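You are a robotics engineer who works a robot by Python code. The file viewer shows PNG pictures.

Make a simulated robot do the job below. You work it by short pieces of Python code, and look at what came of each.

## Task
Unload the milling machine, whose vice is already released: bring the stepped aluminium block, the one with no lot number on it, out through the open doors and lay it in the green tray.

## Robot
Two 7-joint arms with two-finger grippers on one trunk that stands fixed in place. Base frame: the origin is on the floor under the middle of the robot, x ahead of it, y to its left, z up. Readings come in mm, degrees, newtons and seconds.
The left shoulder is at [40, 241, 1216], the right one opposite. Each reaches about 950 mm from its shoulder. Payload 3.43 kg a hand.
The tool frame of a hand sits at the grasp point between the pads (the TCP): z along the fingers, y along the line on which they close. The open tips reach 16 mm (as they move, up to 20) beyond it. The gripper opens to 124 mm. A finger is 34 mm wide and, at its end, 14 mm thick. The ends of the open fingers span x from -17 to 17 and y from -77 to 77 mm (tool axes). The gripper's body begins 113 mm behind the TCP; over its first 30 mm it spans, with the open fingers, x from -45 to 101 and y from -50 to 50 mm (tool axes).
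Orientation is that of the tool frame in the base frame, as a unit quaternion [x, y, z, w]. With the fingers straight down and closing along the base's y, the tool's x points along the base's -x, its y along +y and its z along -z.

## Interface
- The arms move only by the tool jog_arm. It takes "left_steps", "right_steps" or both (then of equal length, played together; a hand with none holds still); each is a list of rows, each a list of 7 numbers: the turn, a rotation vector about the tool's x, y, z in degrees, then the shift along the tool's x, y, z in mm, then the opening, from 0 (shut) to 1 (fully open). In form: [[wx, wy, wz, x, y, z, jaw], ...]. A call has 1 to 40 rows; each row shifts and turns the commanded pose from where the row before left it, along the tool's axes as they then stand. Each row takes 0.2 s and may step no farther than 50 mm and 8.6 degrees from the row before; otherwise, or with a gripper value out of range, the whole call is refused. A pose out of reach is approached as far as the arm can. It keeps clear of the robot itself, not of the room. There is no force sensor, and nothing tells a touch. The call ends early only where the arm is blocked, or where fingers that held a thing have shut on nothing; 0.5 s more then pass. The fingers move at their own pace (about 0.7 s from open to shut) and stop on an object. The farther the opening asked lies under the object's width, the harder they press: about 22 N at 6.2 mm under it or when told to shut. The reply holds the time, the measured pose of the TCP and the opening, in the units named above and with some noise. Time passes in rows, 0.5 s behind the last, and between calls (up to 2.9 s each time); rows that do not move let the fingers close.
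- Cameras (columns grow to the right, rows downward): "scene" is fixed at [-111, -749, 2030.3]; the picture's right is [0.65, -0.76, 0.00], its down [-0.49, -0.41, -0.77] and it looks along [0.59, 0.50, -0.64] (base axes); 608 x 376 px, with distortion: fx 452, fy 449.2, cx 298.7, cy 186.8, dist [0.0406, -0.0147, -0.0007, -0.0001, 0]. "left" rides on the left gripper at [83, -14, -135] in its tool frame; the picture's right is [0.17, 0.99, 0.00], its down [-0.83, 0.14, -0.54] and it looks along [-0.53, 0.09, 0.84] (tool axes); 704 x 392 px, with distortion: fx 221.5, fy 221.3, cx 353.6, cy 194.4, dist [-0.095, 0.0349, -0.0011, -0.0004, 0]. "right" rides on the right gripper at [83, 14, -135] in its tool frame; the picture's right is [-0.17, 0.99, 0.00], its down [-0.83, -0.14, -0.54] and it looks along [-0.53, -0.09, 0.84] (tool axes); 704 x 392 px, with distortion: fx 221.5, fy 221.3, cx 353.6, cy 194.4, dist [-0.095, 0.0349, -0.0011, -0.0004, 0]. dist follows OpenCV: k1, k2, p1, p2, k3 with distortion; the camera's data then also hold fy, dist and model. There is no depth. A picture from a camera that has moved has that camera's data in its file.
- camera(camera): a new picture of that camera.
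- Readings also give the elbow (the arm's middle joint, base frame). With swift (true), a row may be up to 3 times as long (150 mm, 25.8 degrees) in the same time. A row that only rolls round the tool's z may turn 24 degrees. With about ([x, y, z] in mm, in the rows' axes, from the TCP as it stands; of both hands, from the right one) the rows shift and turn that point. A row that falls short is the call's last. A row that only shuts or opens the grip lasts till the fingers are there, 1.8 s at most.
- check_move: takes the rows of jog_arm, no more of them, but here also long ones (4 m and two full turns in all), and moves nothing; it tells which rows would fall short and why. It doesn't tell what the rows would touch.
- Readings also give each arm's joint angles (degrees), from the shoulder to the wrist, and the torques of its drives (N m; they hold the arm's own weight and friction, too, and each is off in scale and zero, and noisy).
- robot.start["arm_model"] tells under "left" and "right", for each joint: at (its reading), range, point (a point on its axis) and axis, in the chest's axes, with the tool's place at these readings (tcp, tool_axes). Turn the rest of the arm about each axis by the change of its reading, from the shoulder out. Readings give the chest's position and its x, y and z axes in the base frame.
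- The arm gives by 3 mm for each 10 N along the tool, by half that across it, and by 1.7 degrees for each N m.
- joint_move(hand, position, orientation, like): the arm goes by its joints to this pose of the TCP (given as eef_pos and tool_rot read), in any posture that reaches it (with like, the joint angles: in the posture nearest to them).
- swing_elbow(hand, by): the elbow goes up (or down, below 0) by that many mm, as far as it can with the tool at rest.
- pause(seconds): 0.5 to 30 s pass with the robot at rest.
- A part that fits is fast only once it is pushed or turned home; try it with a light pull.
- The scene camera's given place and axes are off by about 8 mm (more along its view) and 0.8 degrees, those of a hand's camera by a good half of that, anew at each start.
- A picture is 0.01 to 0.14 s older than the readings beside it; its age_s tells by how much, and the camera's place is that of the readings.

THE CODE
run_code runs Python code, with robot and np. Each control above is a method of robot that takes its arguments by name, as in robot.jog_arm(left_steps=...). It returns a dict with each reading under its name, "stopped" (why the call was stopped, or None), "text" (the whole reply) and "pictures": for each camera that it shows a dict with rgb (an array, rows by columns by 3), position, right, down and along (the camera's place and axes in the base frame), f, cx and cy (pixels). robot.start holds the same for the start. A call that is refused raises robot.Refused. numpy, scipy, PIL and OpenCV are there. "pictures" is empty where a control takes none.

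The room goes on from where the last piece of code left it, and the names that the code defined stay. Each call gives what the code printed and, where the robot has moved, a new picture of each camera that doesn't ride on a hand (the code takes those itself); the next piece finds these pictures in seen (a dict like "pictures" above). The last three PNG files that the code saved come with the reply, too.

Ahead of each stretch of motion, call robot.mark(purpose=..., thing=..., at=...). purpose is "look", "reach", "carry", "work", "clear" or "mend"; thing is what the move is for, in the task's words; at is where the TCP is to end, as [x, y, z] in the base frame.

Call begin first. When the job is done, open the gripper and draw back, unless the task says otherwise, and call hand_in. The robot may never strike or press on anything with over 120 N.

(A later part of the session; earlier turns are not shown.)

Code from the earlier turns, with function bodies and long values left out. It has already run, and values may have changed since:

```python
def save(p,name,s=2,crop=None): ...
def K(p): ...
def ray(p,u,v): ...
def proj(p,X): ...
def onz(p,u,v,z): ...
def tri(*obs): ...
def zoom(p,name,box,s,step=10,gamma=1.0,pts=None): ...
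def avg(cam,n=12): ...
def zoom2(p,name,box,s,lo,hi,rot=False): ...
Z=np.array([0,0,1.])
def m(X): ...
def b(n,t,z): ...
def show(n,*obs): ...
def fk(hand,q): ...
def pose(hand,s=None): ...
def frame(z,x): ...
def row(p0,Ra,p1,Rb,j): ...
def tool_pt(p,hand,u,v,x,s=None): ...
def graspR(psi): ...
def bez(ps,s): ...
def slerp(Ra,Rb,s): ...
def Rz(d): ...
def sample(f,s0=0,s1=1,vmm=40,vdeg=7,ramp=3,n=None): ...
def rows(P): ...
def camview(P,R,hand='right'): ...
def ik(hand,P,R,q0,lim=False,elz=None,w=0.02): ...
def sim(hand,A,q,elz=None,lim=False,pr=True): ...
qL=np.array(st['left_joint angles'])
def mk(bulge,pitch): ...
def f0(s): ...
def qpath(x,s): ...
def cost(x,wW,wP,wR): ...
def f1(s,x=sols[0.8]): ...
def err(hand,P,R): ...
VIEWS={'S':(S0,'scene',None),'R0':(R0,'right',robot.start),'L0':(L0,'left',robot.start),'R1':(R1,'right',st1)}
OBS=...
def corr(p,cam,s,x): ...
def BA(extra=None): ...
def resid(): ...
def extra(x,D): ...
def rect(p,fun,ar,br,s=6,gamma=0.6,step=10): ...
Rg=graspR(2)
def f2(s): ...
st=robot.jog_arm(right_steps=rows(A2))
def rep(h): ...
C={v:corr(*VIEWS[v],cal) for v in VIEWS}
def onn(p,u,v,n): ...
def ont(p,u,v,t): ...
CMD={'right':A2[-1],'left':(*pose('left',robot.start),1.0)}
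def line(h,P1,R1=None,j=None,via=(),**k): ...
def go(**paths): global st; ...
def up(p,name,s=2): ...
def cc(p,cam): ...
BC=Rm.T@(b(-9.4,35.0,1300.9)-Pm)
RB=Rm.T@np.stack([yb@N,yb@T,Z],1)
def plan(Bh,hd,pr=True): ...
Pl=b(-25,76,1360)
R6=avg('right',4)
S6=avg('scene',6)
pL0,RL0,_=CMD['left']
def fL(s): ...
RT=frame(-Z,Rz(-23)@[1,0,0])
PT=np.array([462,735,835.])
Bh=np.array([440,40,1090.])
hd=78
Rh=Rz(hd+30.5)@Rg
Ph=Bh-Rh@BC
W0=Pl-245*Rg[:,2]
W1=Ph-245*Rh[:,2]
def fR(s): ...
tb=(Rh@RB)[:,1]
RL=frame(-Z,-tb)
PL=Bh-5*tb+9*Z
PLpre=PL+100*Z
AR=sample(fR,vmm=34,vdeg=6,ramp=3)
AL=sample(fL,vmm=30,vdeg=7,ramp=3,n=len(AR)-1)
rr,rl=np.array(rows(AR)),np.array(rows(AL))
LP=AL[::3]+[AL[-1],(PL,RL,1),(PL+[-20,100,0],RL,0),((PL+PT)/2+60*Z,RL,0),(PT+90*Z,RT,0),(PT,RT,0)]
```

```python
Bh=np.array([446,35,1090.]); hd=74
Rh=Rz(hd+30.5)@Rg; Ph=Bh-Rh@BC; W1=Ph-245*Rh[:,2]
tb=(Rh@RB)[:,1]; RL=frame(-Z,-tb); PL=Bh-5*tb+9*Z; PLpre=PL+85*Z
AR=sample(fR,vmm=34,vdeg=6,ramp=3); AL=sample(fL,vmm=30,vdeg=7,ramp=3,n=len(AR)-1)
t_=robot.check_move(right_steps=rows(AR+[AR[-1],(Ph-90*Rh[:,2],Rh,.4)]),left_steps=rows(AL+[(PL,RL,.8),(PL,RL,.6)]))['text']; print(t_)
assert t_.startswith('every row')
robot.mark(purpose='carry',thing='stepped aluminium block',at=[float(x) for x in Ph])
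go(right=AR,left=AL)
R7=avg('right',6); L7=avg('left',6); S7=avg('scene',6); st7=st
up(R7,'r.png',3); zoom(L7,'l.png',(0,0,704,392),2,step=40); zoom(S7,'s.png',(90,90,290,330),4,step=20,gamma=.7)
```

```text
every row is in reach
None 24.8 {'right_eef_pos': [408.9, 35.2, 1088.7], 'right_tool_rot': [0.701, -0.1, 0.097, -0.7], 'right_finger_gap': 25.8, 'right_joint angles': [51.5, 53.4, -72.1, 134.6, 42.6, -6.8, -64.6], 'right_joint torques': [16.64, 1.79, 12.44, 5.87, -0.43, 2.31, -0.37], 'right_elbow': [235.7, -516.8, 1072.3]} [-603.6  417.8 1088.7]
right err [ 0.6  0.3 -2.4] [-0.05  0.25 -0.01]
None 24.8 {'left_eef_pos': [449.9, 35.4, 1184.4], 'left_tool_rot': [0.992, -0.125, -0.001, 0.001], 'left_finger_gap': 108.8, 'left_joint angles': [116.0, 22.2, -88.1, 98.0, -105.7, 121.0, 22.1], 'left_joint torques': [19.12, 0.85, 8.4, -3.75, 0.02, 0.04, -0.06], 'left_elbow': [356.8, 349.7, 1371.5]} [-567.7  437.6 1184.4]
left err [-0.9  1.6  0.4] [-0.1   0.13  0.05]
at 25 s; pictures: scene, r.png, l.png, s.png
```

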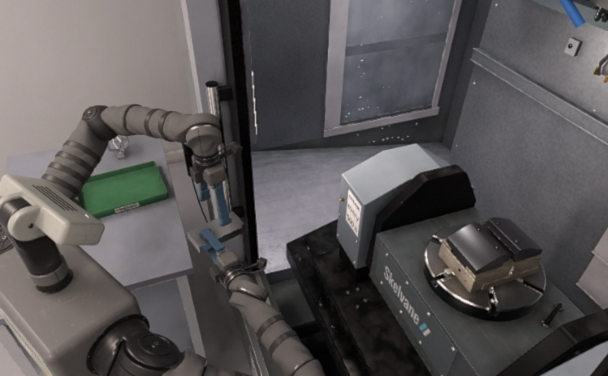

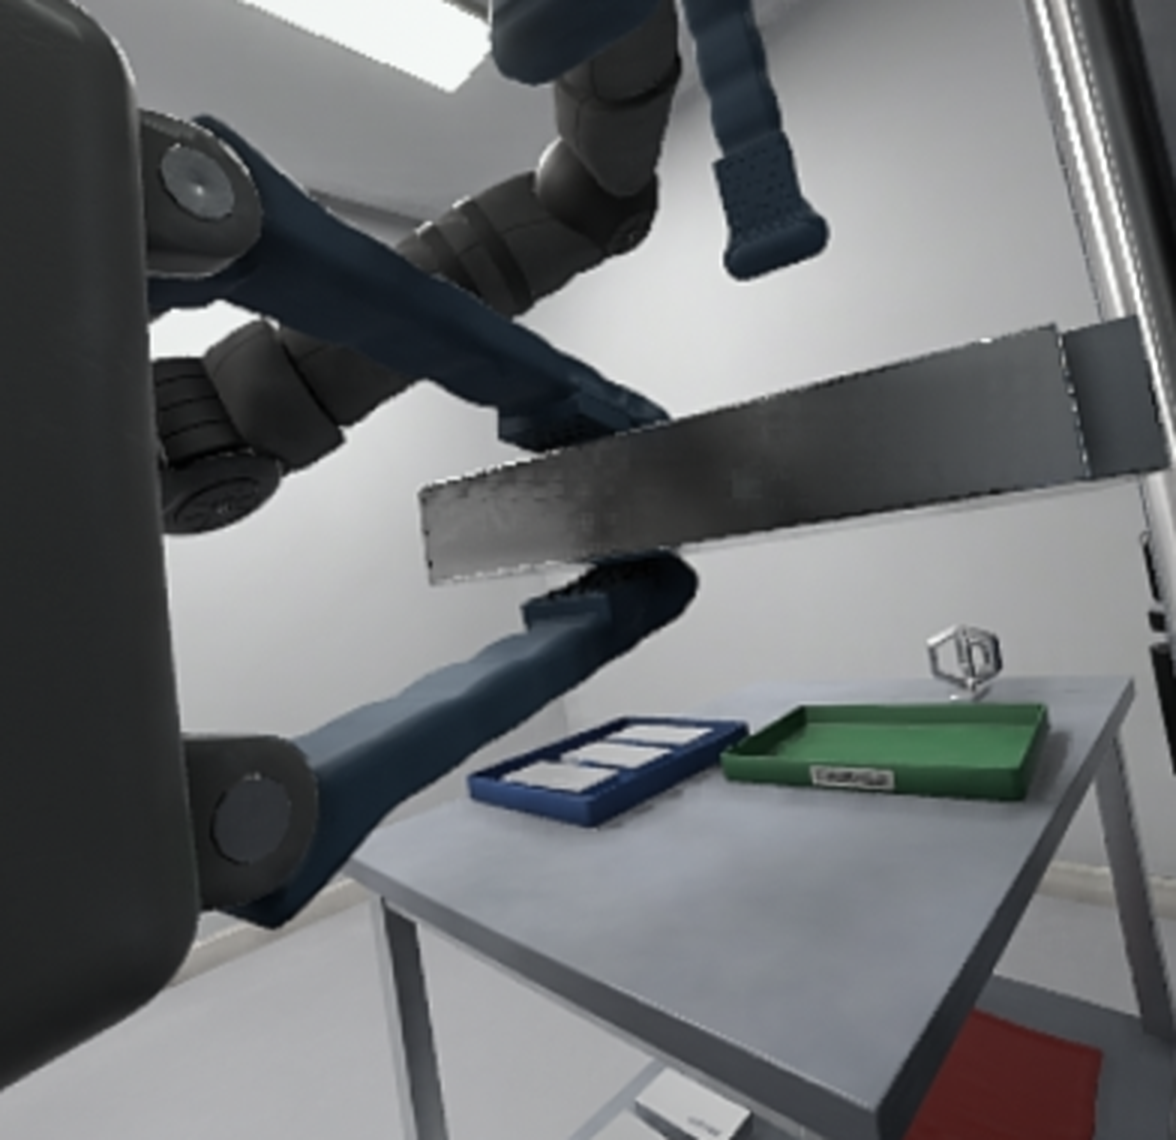

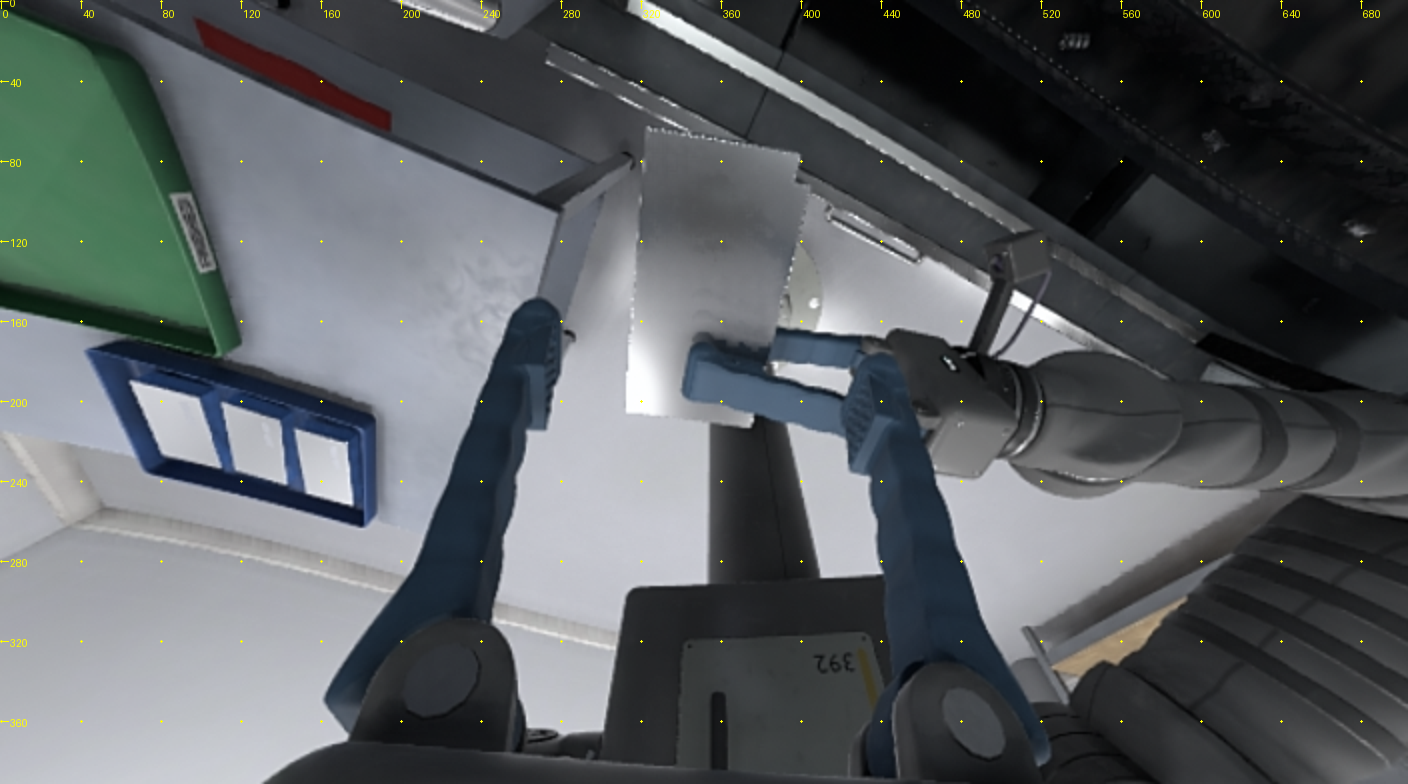

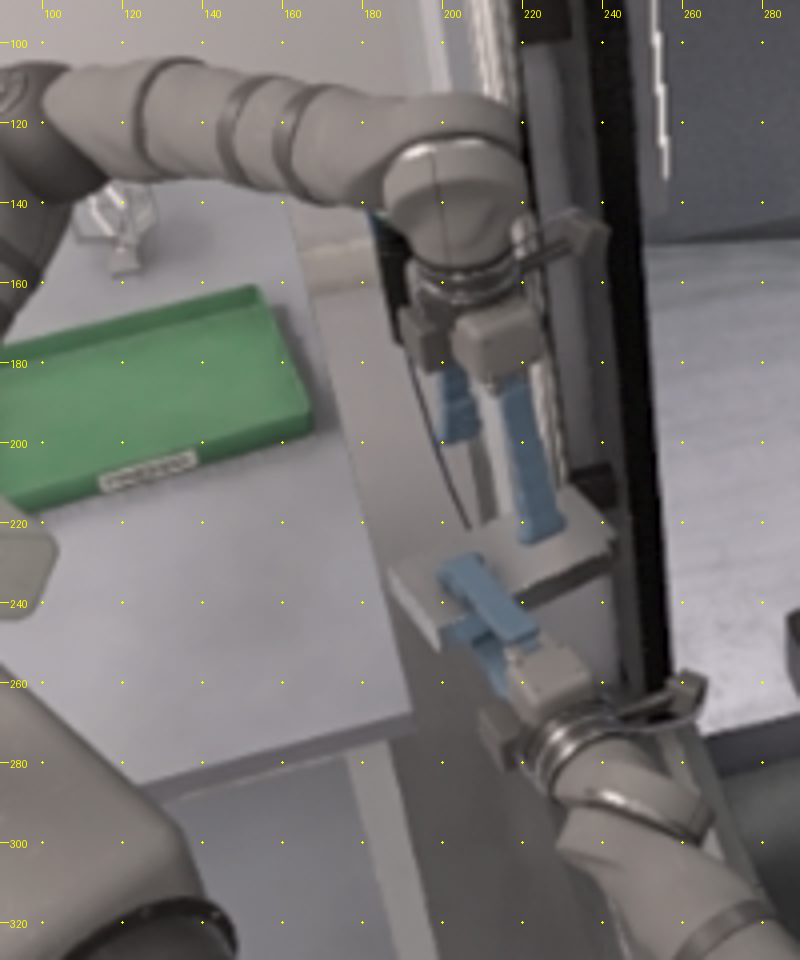

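```python
zoom(L7,'l.png',(295,50,425,225),7)
zoom(R7,'r.png',(270,0,470,265),5)
zoom(L7,'l2.png',(0,0,300,200),4,step=20)
```

```text
at 25 s; pictures: l.png, r.png, l2.png
```

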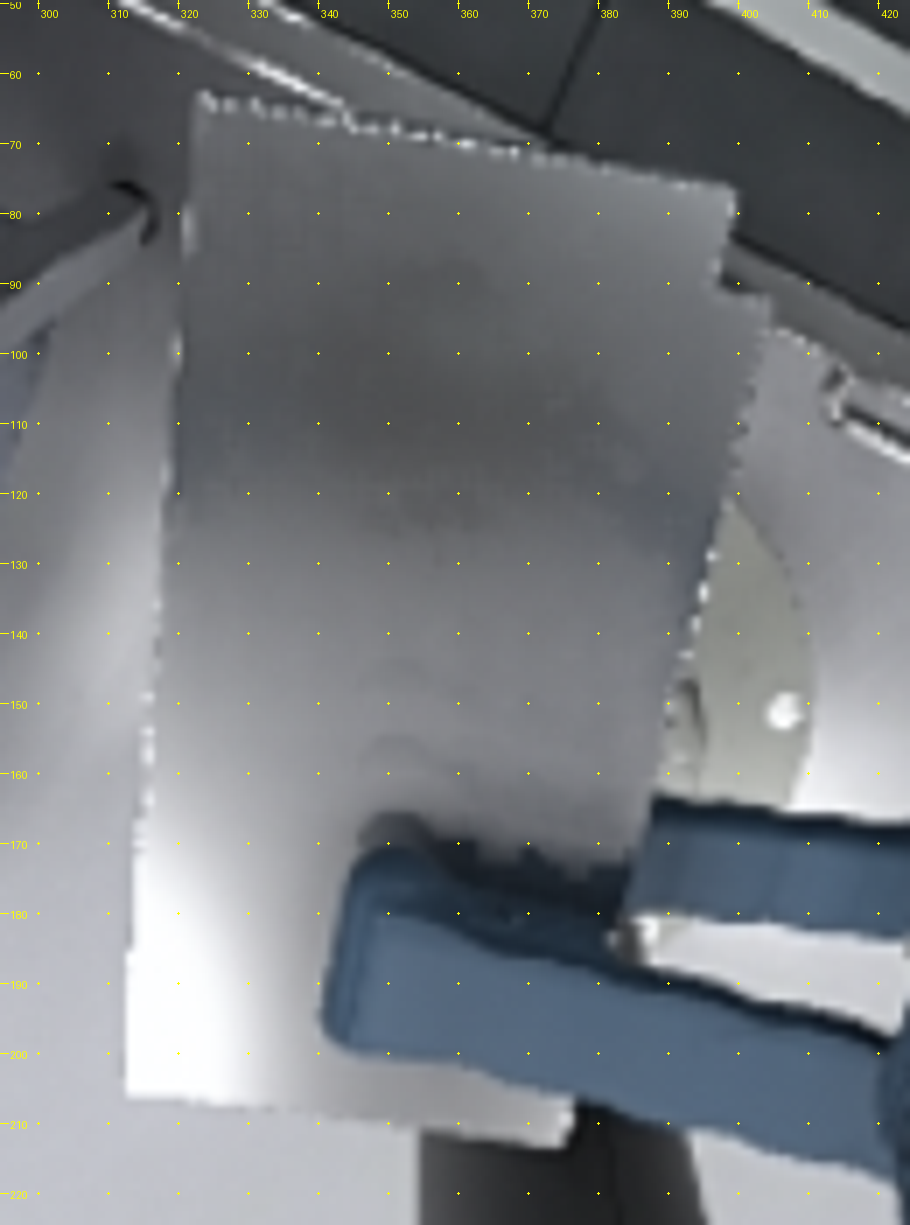

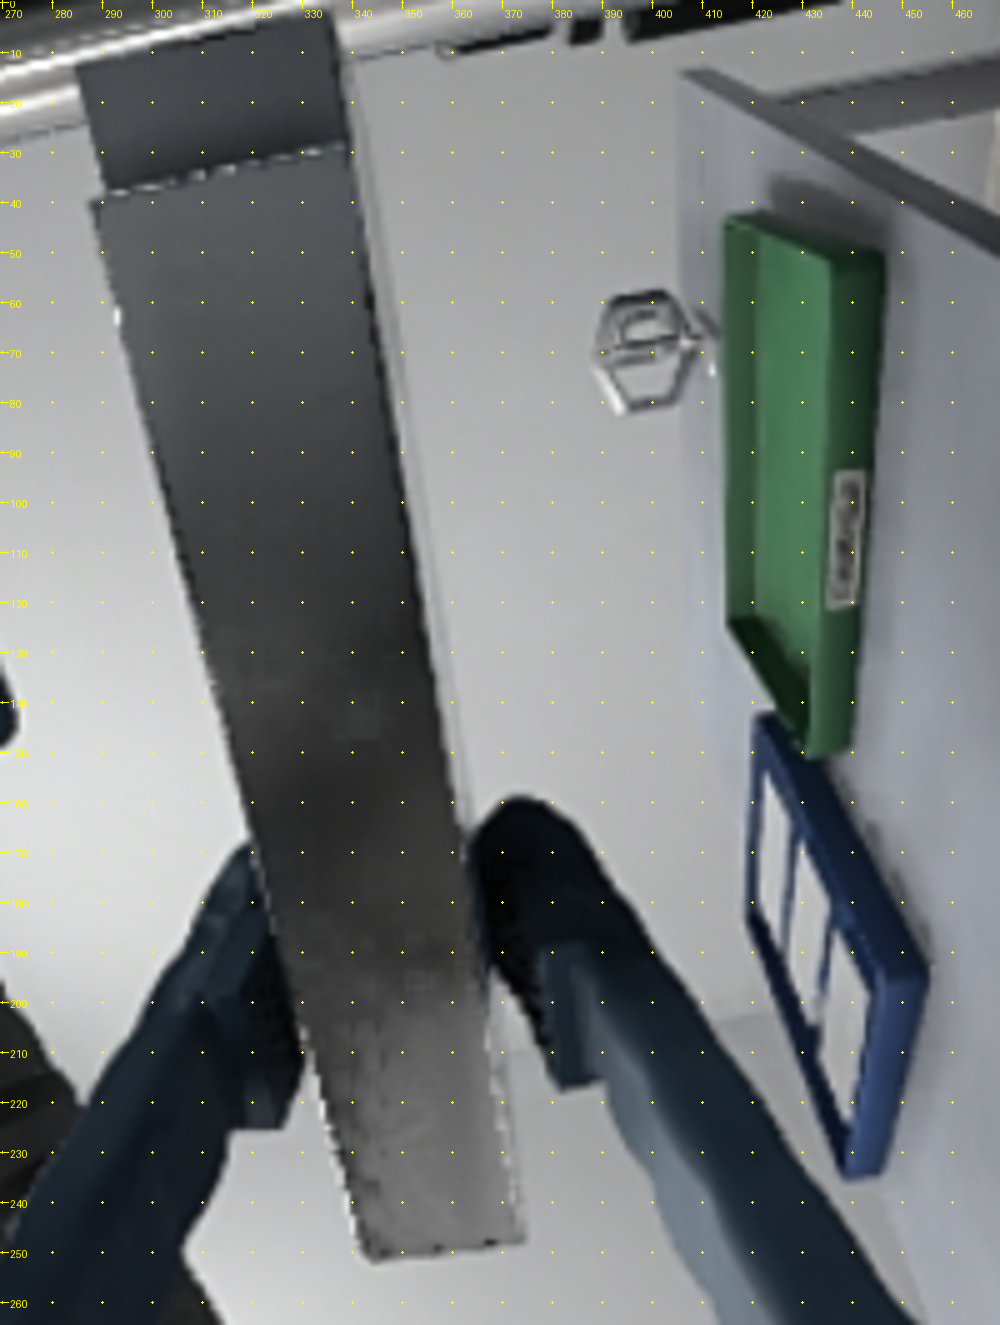

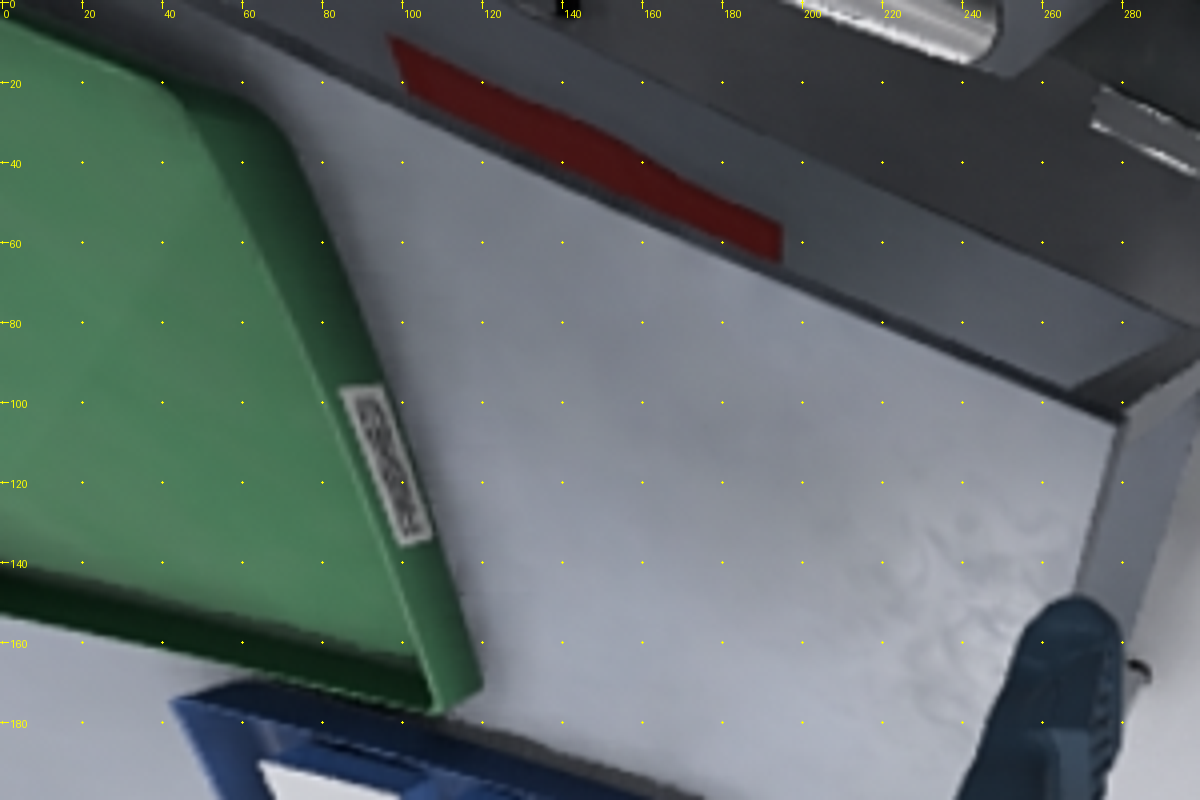

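```python
VIEWS['R7']=(R7,'right',st7);VIEWS['L7']=(L7,'left',st7)
OBS['trayFL']['R7']=(415,124);OBS['trayFR']['R7']=(414.3,43);OBS['benchc']['R7']=(405.5,13.7)
OBS['benchn']={'S':(192.5,267),'R0':(440,114),'L0':(363,133),'L7':(279,106.3),'R7':(550.5,99)}
OBS['lTL']={'S':(114.2,208.3),'L7':(99,136),'R7':(435,121.5)}
OBS['lBL']={'S':(115.3,213),'L7':(107.5,134.3),'R7':(441,121)}
OBS['lTR']={'S':(138,201.8),'L7':(84,96),'R7':(436.3,94)}
OBS['lBR']={'S':(139,206),'L7':(95,95.3),'R7':(442.6,93.4)}
OBS['k1']={'L7':(375.5,213.5),'R7':(342.5,252)}
OBS['k2']={'L7':(405,91.5),'R7':(287.3,39)}
OBS['k3']={'L7':(399.7,76),'R7':(284.6,12.8)}
cal,D=BA(extra); C={v:corr(*VIEWS[v],cal) for v in VIEWS}
for n in ['trayFL','trayFR','benchc','benchn','lTL','lBL','lTR','lBR','k1','k2','k3']: print(n,{v:(proj(C[v],D[n])[0]-OBS[n][v]).round(1).tolist() for v in OBS[n]})
Pm,Rm=pose('right'); Bc=Pm+Rm@BC; Rb=Rm@RB; print('pred centre',Bc.round(1))
for n in ['k1','k2','k3']: print(n,(Rb.T@(D[n]-Bc)).round(1))
for uv in [(312.3,206.3),(322.3,62.5),(375.5,213.5),(405,91.5)]: print((Rb.T@(onz(C['L7'],*uv,Bc[2]+12.5)-Bc)).round(1))
```

```text
cal [  0.33   0.26  -0.3   -5.09   5.78   7.54  -0.76  -0.05   0.38   3.75  -1.2  -10.33  -0.52  -0.26  -0.54  -0.45  -1.59   7.34] rms 0.71 max 3.1
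hole [ 647.7 -583.9 1218.8] [ -98.4  -12.3 1218.8] [0.8 0.7 0.7]
vb- [ 626.6 -624.7 1192.1] [ -97.4  -58.2 1192.1] [0.7 1.1 0.9]
vb+ [ 685.  -517.8 1192. ] [ -97.1   63.6 1192. ] [0.8 0.7 0.7]
vt- [ 626.6 -624.  1246.1] [ -97.8  -57.6 1246.1] [0.7 1.  0.8]
vt+ [ 685.3 -518.1 1245.7] [ -96.7   63.4 1245.7] [0.8 0.6 0.6]
j+ [ 682.4 -528.2 1262.6] [ -94.5   53.2 1262.6] [0.8 0.6 0.5]
j- [ 630.  -620.5 1262.6] [ -96.4  -53.  1262.6] [0.7 1.  0.7]
bn+ [ 735.7 -533.6 1313.2] [ -45.    73.9 1313.2] [0.8 0.6 0.6]
bnb+ [ 735.9 -533.2 1288.4] [ -45.1   74.3 1288.4] [0.8 0.7 0.6]
bf+ [ 800.6 -569.5 1313.3] [  29.2   73.3 1313.3] [1.3 1.1 0.7]
bf- [ 728.5 -700.3 1313.5] [  28.2  -76.1 1313.5] [1.1 1.3 0.8]
screw [ 605.4 -487.9 1132.5] [-181.3   51.8 1132.5] [1.8 1.2 2. ]
screw2 [ 655.8 -400.6 1130.8] [-178.7  152.7 1130.8] [0.9 0.8 1.6]
cheekdot [ 753.5 -369.7 1232.1] [-107.5  226.4 1232.1] [1.4 0.7 1.3]
nipple [ 748.  -184.7 1141.3] [-200.7  386.4 1141.3] [2.2 1.1 2. ]
h1 [ 699.5 -290.3 1212.2] [-192.9  270.4 1212.2] [1.6 1.2 1.3]
h2 [ 770.7 -163.  1212.1] [-191.1  416.2 1212.1] [1.8 1.  1.3]
lab1 [ 742.5 -209.  1198.5] [-193.9  362.4 1198.5] [1.9 1.1 1.7]
lab2 [ 703.4 -279.9 1079.4] [-194.4  281.4 1079.4] [1.8 1.1 1.9]
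hs1 [ 703.8 -279.1  969.8] [-194.4  282.3  969.8] [2.  1.2 2.1]
hs2 [ 762.6 -172.2  969.8] [-193.8  404.4  969.8] [2.4 1.5 2.2]
trayFL [415.2 911.7 841.5] [-1016.3  1191.1   841.5] [1.4 5.  2.6]
trayFR [710.4 786.3 841.5] [-697.  1221.7  841.5] [2.  4.6 2.6]
benchc [ 903.4 1028.8  806. ] [-643.2 1527.   806. ] [3.6 7.  3.7]
sq [1423.7 -502.3 1486.6] [ 544.7  429.6 1486.6] [6.7 1.6 2.1]
benchn [447.6 208.8 799.1] [-652.4  588.8  799.1] [0.7 1.5 1.7]
lTL [426.7 642.9 833.6] [-877.9  960.4  833.6] [1.2 3.6 2.6]
lBL [425.4 644.5 813.1] [-879.8  961.1  813.1] [1.1 3.5 2.7]
lTR [508.8 605.4 834.4] [-787.9  966.6  834.4] [1.1 3.8 2.7]
lBR [507.9 605.5 814.6] [-788.8  966.3  814.6] [1.1 3.8 2.9]
k1 [ 365.1   17.7 1100.7] [-633.7  381.6 1100.7] [0.9 0.7 0.6]
k2 [ 499.8  -13.  1099.2] [-500.8  418.9 1099.2] [0.7 0.7 0.6]
k3 [ 512.9   -7.9 1099. ] [-491.6  429.5 1099. ] [0.7 0.7 0.6]
trayFL {'S': [0.1, 0.2], 'R0': [-0.1, 0.2], 'L0': [0.9, 0.3], 'R7': [0.2, 0.8]}
trayFR {'S': [-0.1, -0.1], 'R0': [-0.7, -0.0], 'L0': [0.4, 0.2], 'R7': [-0.1, 0.1]}
benchc {'S': [-1.1, -0.2], 'R0': [-1.5, 0.1], 'L0': [0.1, 0.3], 'R7': [0.1, 0.1]}
benchn {'S': [-0.0, 0.1], 'R0': [-0.9, 0.1], 'L0': [-0.1, -0.2], 'L7': [-0.5, -0.7], 'R7': [-0.0, 0.3]}
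lTL {'S': [0.2, 0.2], 'L7': [-0.2, 0.5], 'R7': [0.2, -0.3]}
lBL {'S': [-0.1, -0.6], 'L7': [0.1, 0.2], 'R7': [0.1, -0.4]}
lTR {'S': [0.5, 0.2], 'L7': [-0.2, 0.4], 'R7': [0.2, -0.1]}
lBR {'S': [0.3, -0.2], 'L7': [-0.1, 0.6], 'R7': [0.3, -0.2]}
k1 {'L7': [-0.2, -0.3], 'R7': [-0.1, 0.2]}
k2 {'L7': [-0.1, 0.4], 'R7': [-0.0, -0.2]}
k3 {'L7': [-0.1, 0.3], 'R7': [-0.0, -0.1]}
pred centre [ 446.6   35.3 1087.4]
k1 [-37.3  74.6  13.1]
k2 [-33.5 -63.5  11.8]
k3 [-25.4 -75.   11.7]
[39.  78.3 12.5]
[ 42.  -74.1  12.8]
[-37.9  75.6  12.2]
[-33.4 -63.8  12.5]
at 25 s; pictures: none, as the robot has not moved
```

```python
Bc2=Bc+Rb@[2.2,0.7,0]; tb=Rz(1.3)@Rb[:,1]; tb[2]=0; tb/=np.linalg.norm(tb)
RL=frame(-Z,-tb); PL=Bc2-4*tb+8.6*Z-np.array([-0.5,1.0,0.4])
robot.mark(purpose='reach',thing='stepped aluminium block',at=[float(x) for x in PL])
go(left=line('left',PL,RL,100/124,vmm=28,ramp=2)+[(PL,RL,0)]); rep('right')
R8=avg('right',4); L8=avg('left',4); st8=st
up(R8,'r.png',3); zoom(L8,'l.png',(150,0,550,392),3,step=40)
```

```text
None 27.6 {'left_eef_pos': [450.2, 36.6, 1094.5], 'left_tool_rot': [0.993, -0.115, -0.001, 0.0], 'left_finger_gap': 76.1, 'left_joint angles': [107.0, 23.8, -90.1, 105.0, -110.2, 113.1, 31.1], 'left_joint torques': [19.71, -0.3, 8.78, -2.45, 0.21, 0.27, -0.03], 'left_elbow': [375.1, 361.8, 1313.6]} [-568.   438.8 1094.5]
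left err [-0.7  0.9 -1.1] [ 0.01  0.11 -0.09]
None 27.6 {'right_eef_pos': [409.0, 35.3, 1088.7], 'right_tool_rot': [0.7, -0.099, 0.098, -0.7], 'right_finger_gap': 25.8, 'right_joint angles': [51.4, 53.4, -72.1, 134.6, 42.5, -6.8, -64.7], 'right_joint torques': [16.85, 2.76, 11.97, 5.3, -0.4, 2.33, -0.36], 'right_elbow': [235.7, -516.8, 1072.3]} [-603.6  417.9 1088.7]
at 28 s; pictures: scene, r.png, l.png
```

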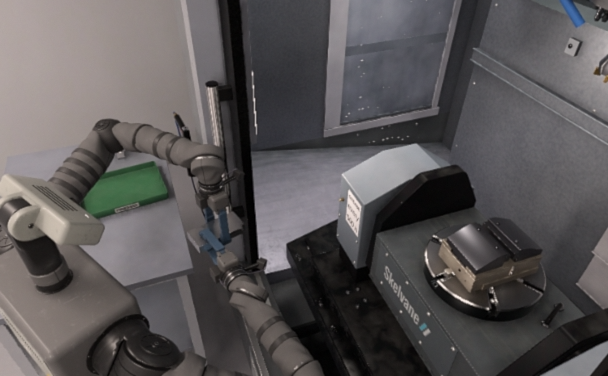

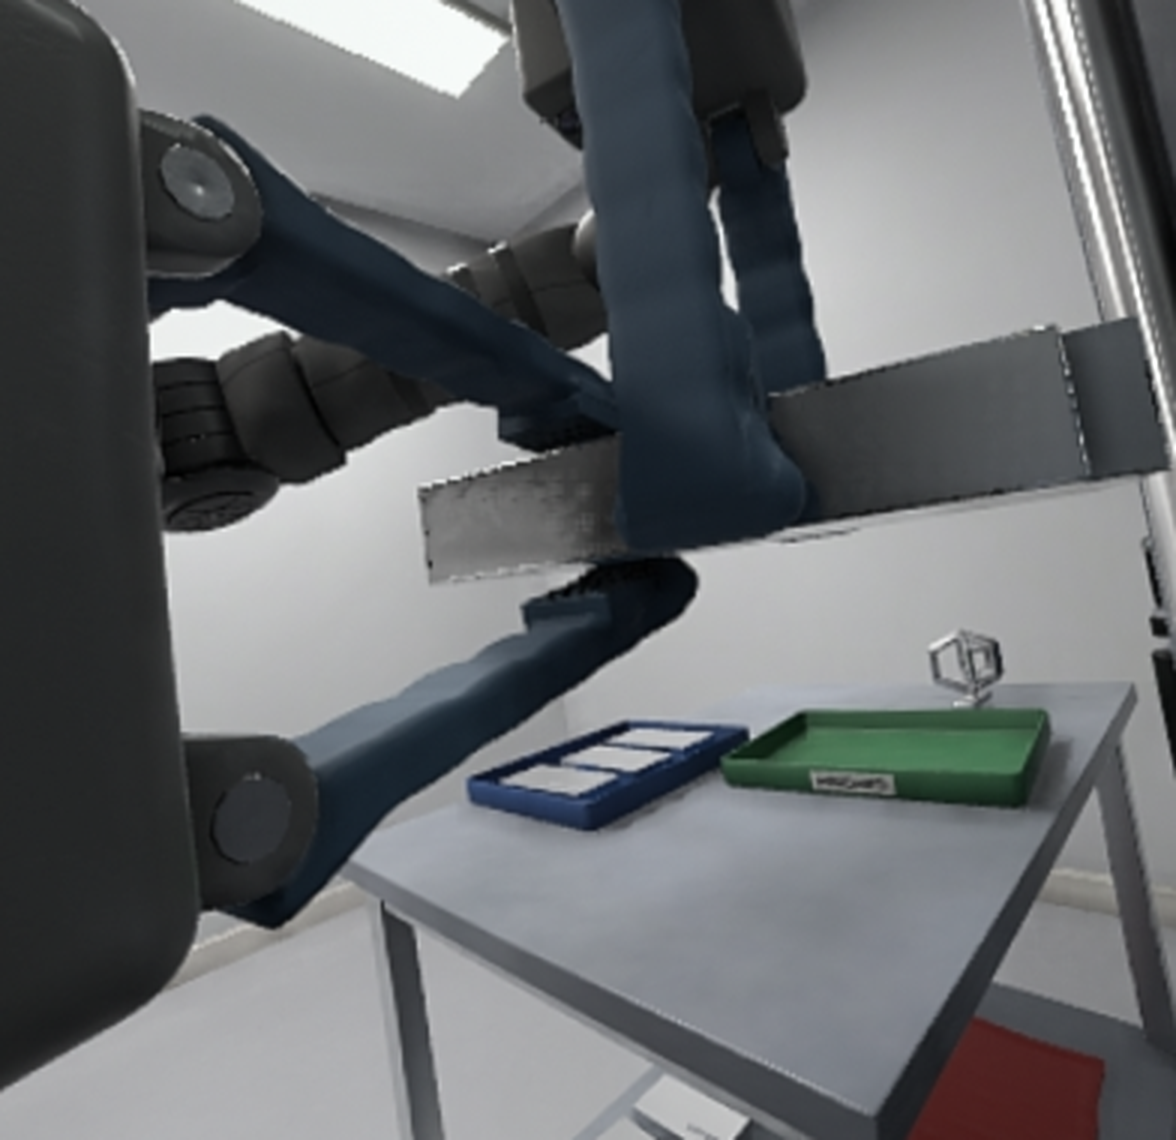

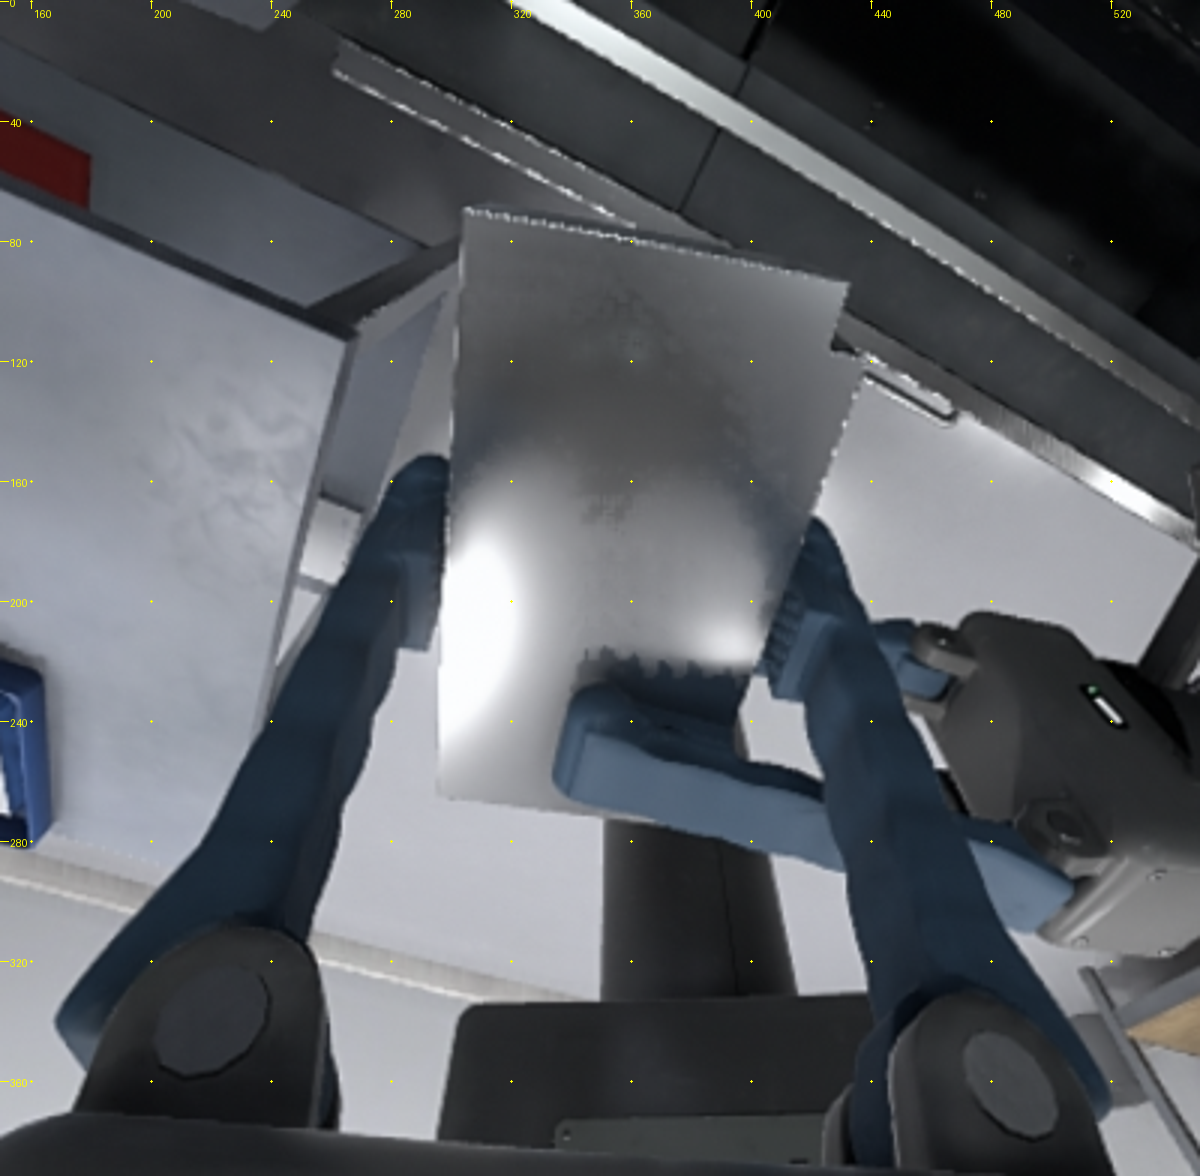

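```python
Pr=Ph-75*Rh[:,2]-6*Rh[:,0]
pre=[CMD['right']]; CMD['right']=(Ph,Rh,62/124)
A9=pre+line('right',Pr,vmm=30,ramp=1)
t_=robot.check_move(right_steps=rows(A9))['text']; print(t_); assert t_.startswith('every row')
robot.mark(purpose='clear',thing='stepped aluminium block',at=[float(x) for x in Pr])
go(right=A9); rep('left')
R9=avg('right',4); L9=avg('left',4); st9=st
up(R9,'r.png',3); zoom(L9,'l.png',(150,0,550,392),2,step=40)
Pm,Rm=pose('left')
rect(cc(R9,'right'),lambda x,z:Pm+x*Rm[:,0]+38*Rm[:,1]-z*Rm[:,2],(-100,90),(-40,30),gamma=.7).save('r2.png')
for n,(u,v) in [('NL',(510,140))]: print(onz(C['L0'],u,v,841))
print(onz(C['S'],167.5,192,841),onz(C['L7'],109,178,841),onz(C['L7'],42,20,841))
```

```text
every row is in reach
None 29.7 {'right_eef_pos': [381.8, -38.0, 1090.6], 'right_tool_rot': [0.7, -0.1, 0.098, -0.7], 'right_finger_gap': 61.5, 'right_joint angles': [60.4, 69.6, -84.4, 139.4, 37.9, 8.4, -65.8], 'right_joint torques': [11.15, 4.58, 7.89, 3.26, 0.03, 0.92, -0.06], 'right_elbow': [175.4, -573.4, 1138.4]} [-592.5  340.6 1090.6]
right err [-0.  -2.5 -0.5] [ 0.02  0.16 -0.1 ]
None 29.7 {'left_eef_pos': [450.9, 37.7, 1091.9], 'left_tool_rot': [0.993, -0.115, -0.001, 0.0], 'left_finger_gap': 76.1, 'left_joint angles': [106.7, 23.9, -90.2, 105.2, -110.4, 112.9, 31.4], 'left_joint torques': [23.3, 0.11, 11.14, -3.65, -0.04, 0.14, -0.01], 'left_elbow': [372.3, 360.5, 1317.1]} [-567.9  440.1 1091.9]
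[323.49335878 689.36910345 841.        ]
[617.07631692 562.92498549 841.        ] [323.0501089  690.90655706 841.        ] [617.71587687 557.87844843 841.        ]
at 30 s; pictures: scene, r.png, l.png, r2.png
```

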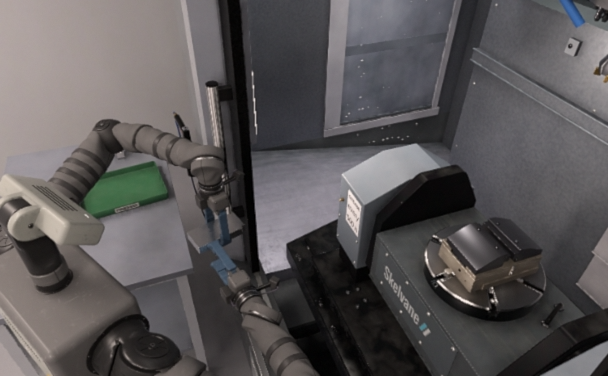

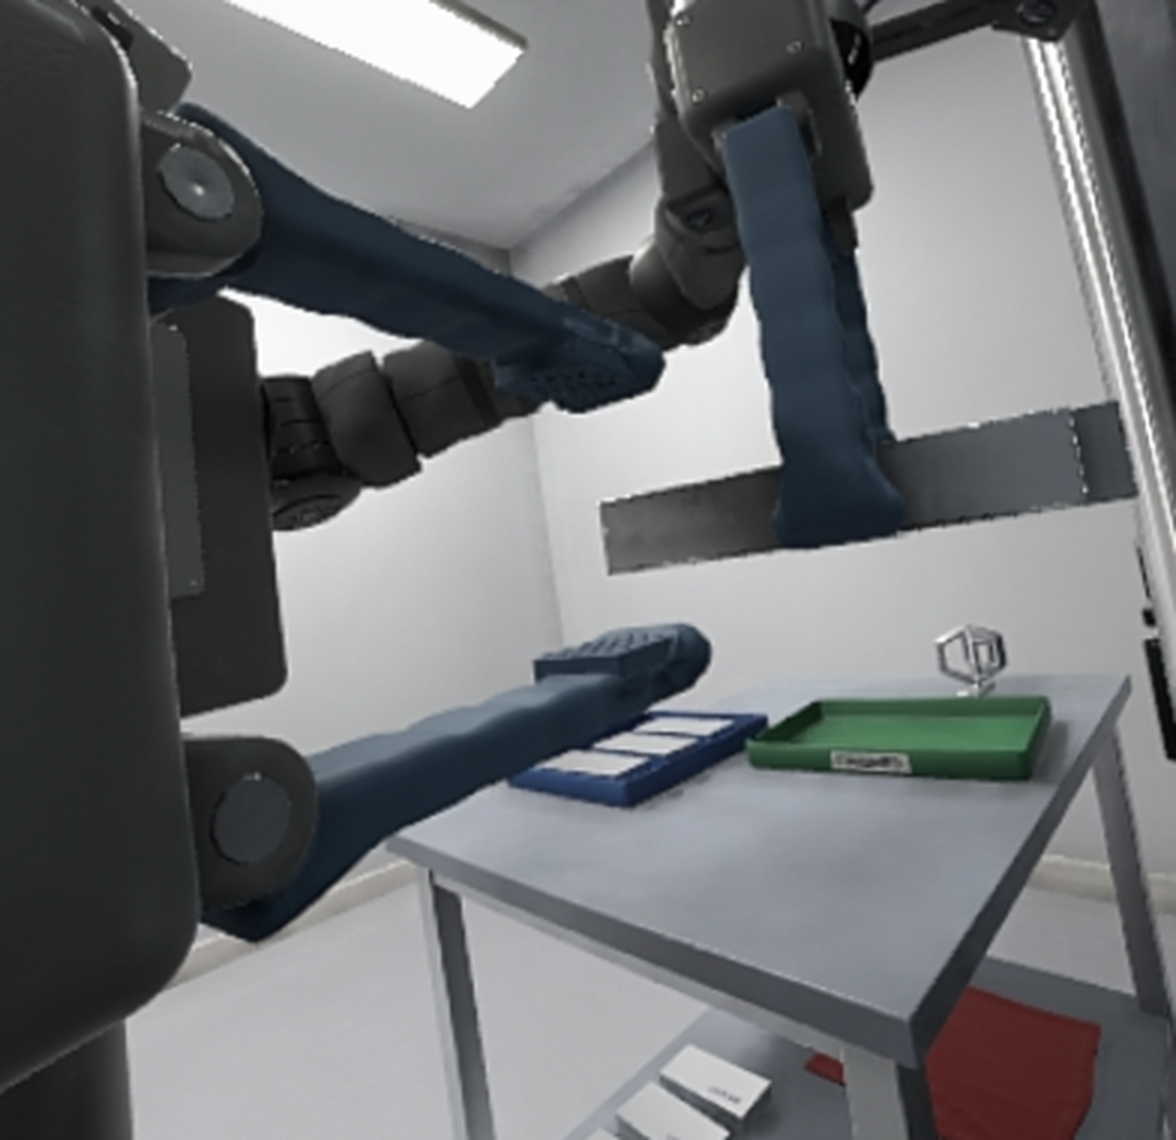

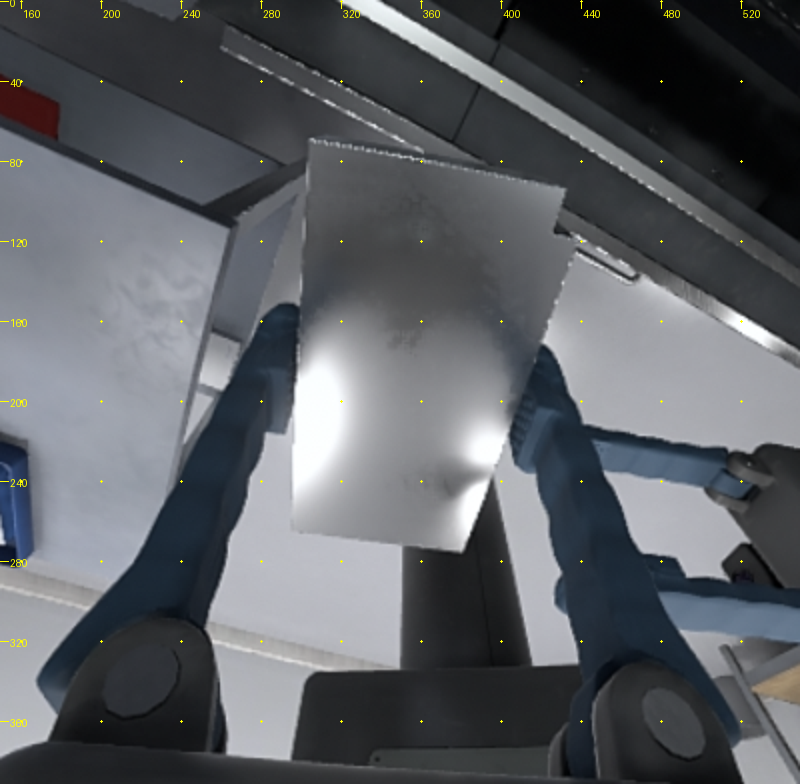

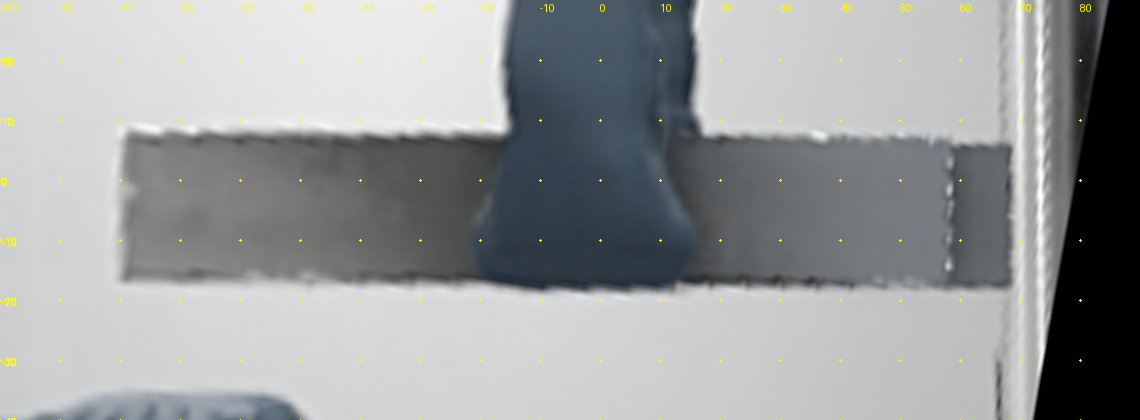

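```python
RT=frame(-Z,Rz(-23.4)@[1,0,0]); PT=np.array([472,738,862.])
A10=line('left',PT,RT,via=[[420,330,1080],[470,728,1010]],vmm=40,ramp=3)
print([a[0].round().tolist() for a in A10[-12:]])
t_=robot.check_move(left_steps=rows(A10+[(PT-40*Z,RT,0),(PT+90*Z,RT,1)]))['text']; print(t_); assert t_.startswith('every row')
robot.mark(purpose='carry',thing='stepped aluminium block',at=[472.,738.,827.])
go(left=A10)
R10=avg('right',6); L10=avg('left',6); S10=avg('scene',6); st10=st
zoom(L10,'l.png',(0,0,704,392),2,step=20,gamma=.7); zoom(R10,'r.png',(370,30,460,150),9); zoom(S10,'s.png',(55,120,200,240),8,gamma=.8)
```

```text
[[446.0, 439.0, 1042.0], [448.0, 477.0, 1033.0], [450.0, 514.0, 1023.0], [453.0, 551.0, 1011.0], [456.0, 587.0, 998.0], [459.0, 623.0, 982.0], [463.0, 657.0, 964.0], [466.0, 689.0, 942.0], [469.0, 716.0, 915.0], [471.0, 731.0, 890.0], [472.0, 737.0, 872.0], [472.0, 738.0, 862.0]]
every row is in reach
None 34.6 {'left_eef_pos': [471.8, 740.1, 859.7], 'left_tool_rot': [0.979, -0.203, 0.0, -0.002], 'left_finger_gap': 76.1, 'left_joint angles': [87.1, 69.4, -110.6, 46.2, -99.3, 86.2, -73.9], 'left_joint torques': [17.74, 0.9, 7.82, -3.65, -0.06, -0.04, 0.02], 'left_elbow': [194.9, 574.8, 1196.3]} [-884.7 1067.3  859.7]
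left err [-0.2  2.1 -2.3] [ 0.22 -0.05 -0.03]
at 35 s; pictures: scene, l.png, r.png, s.png
```

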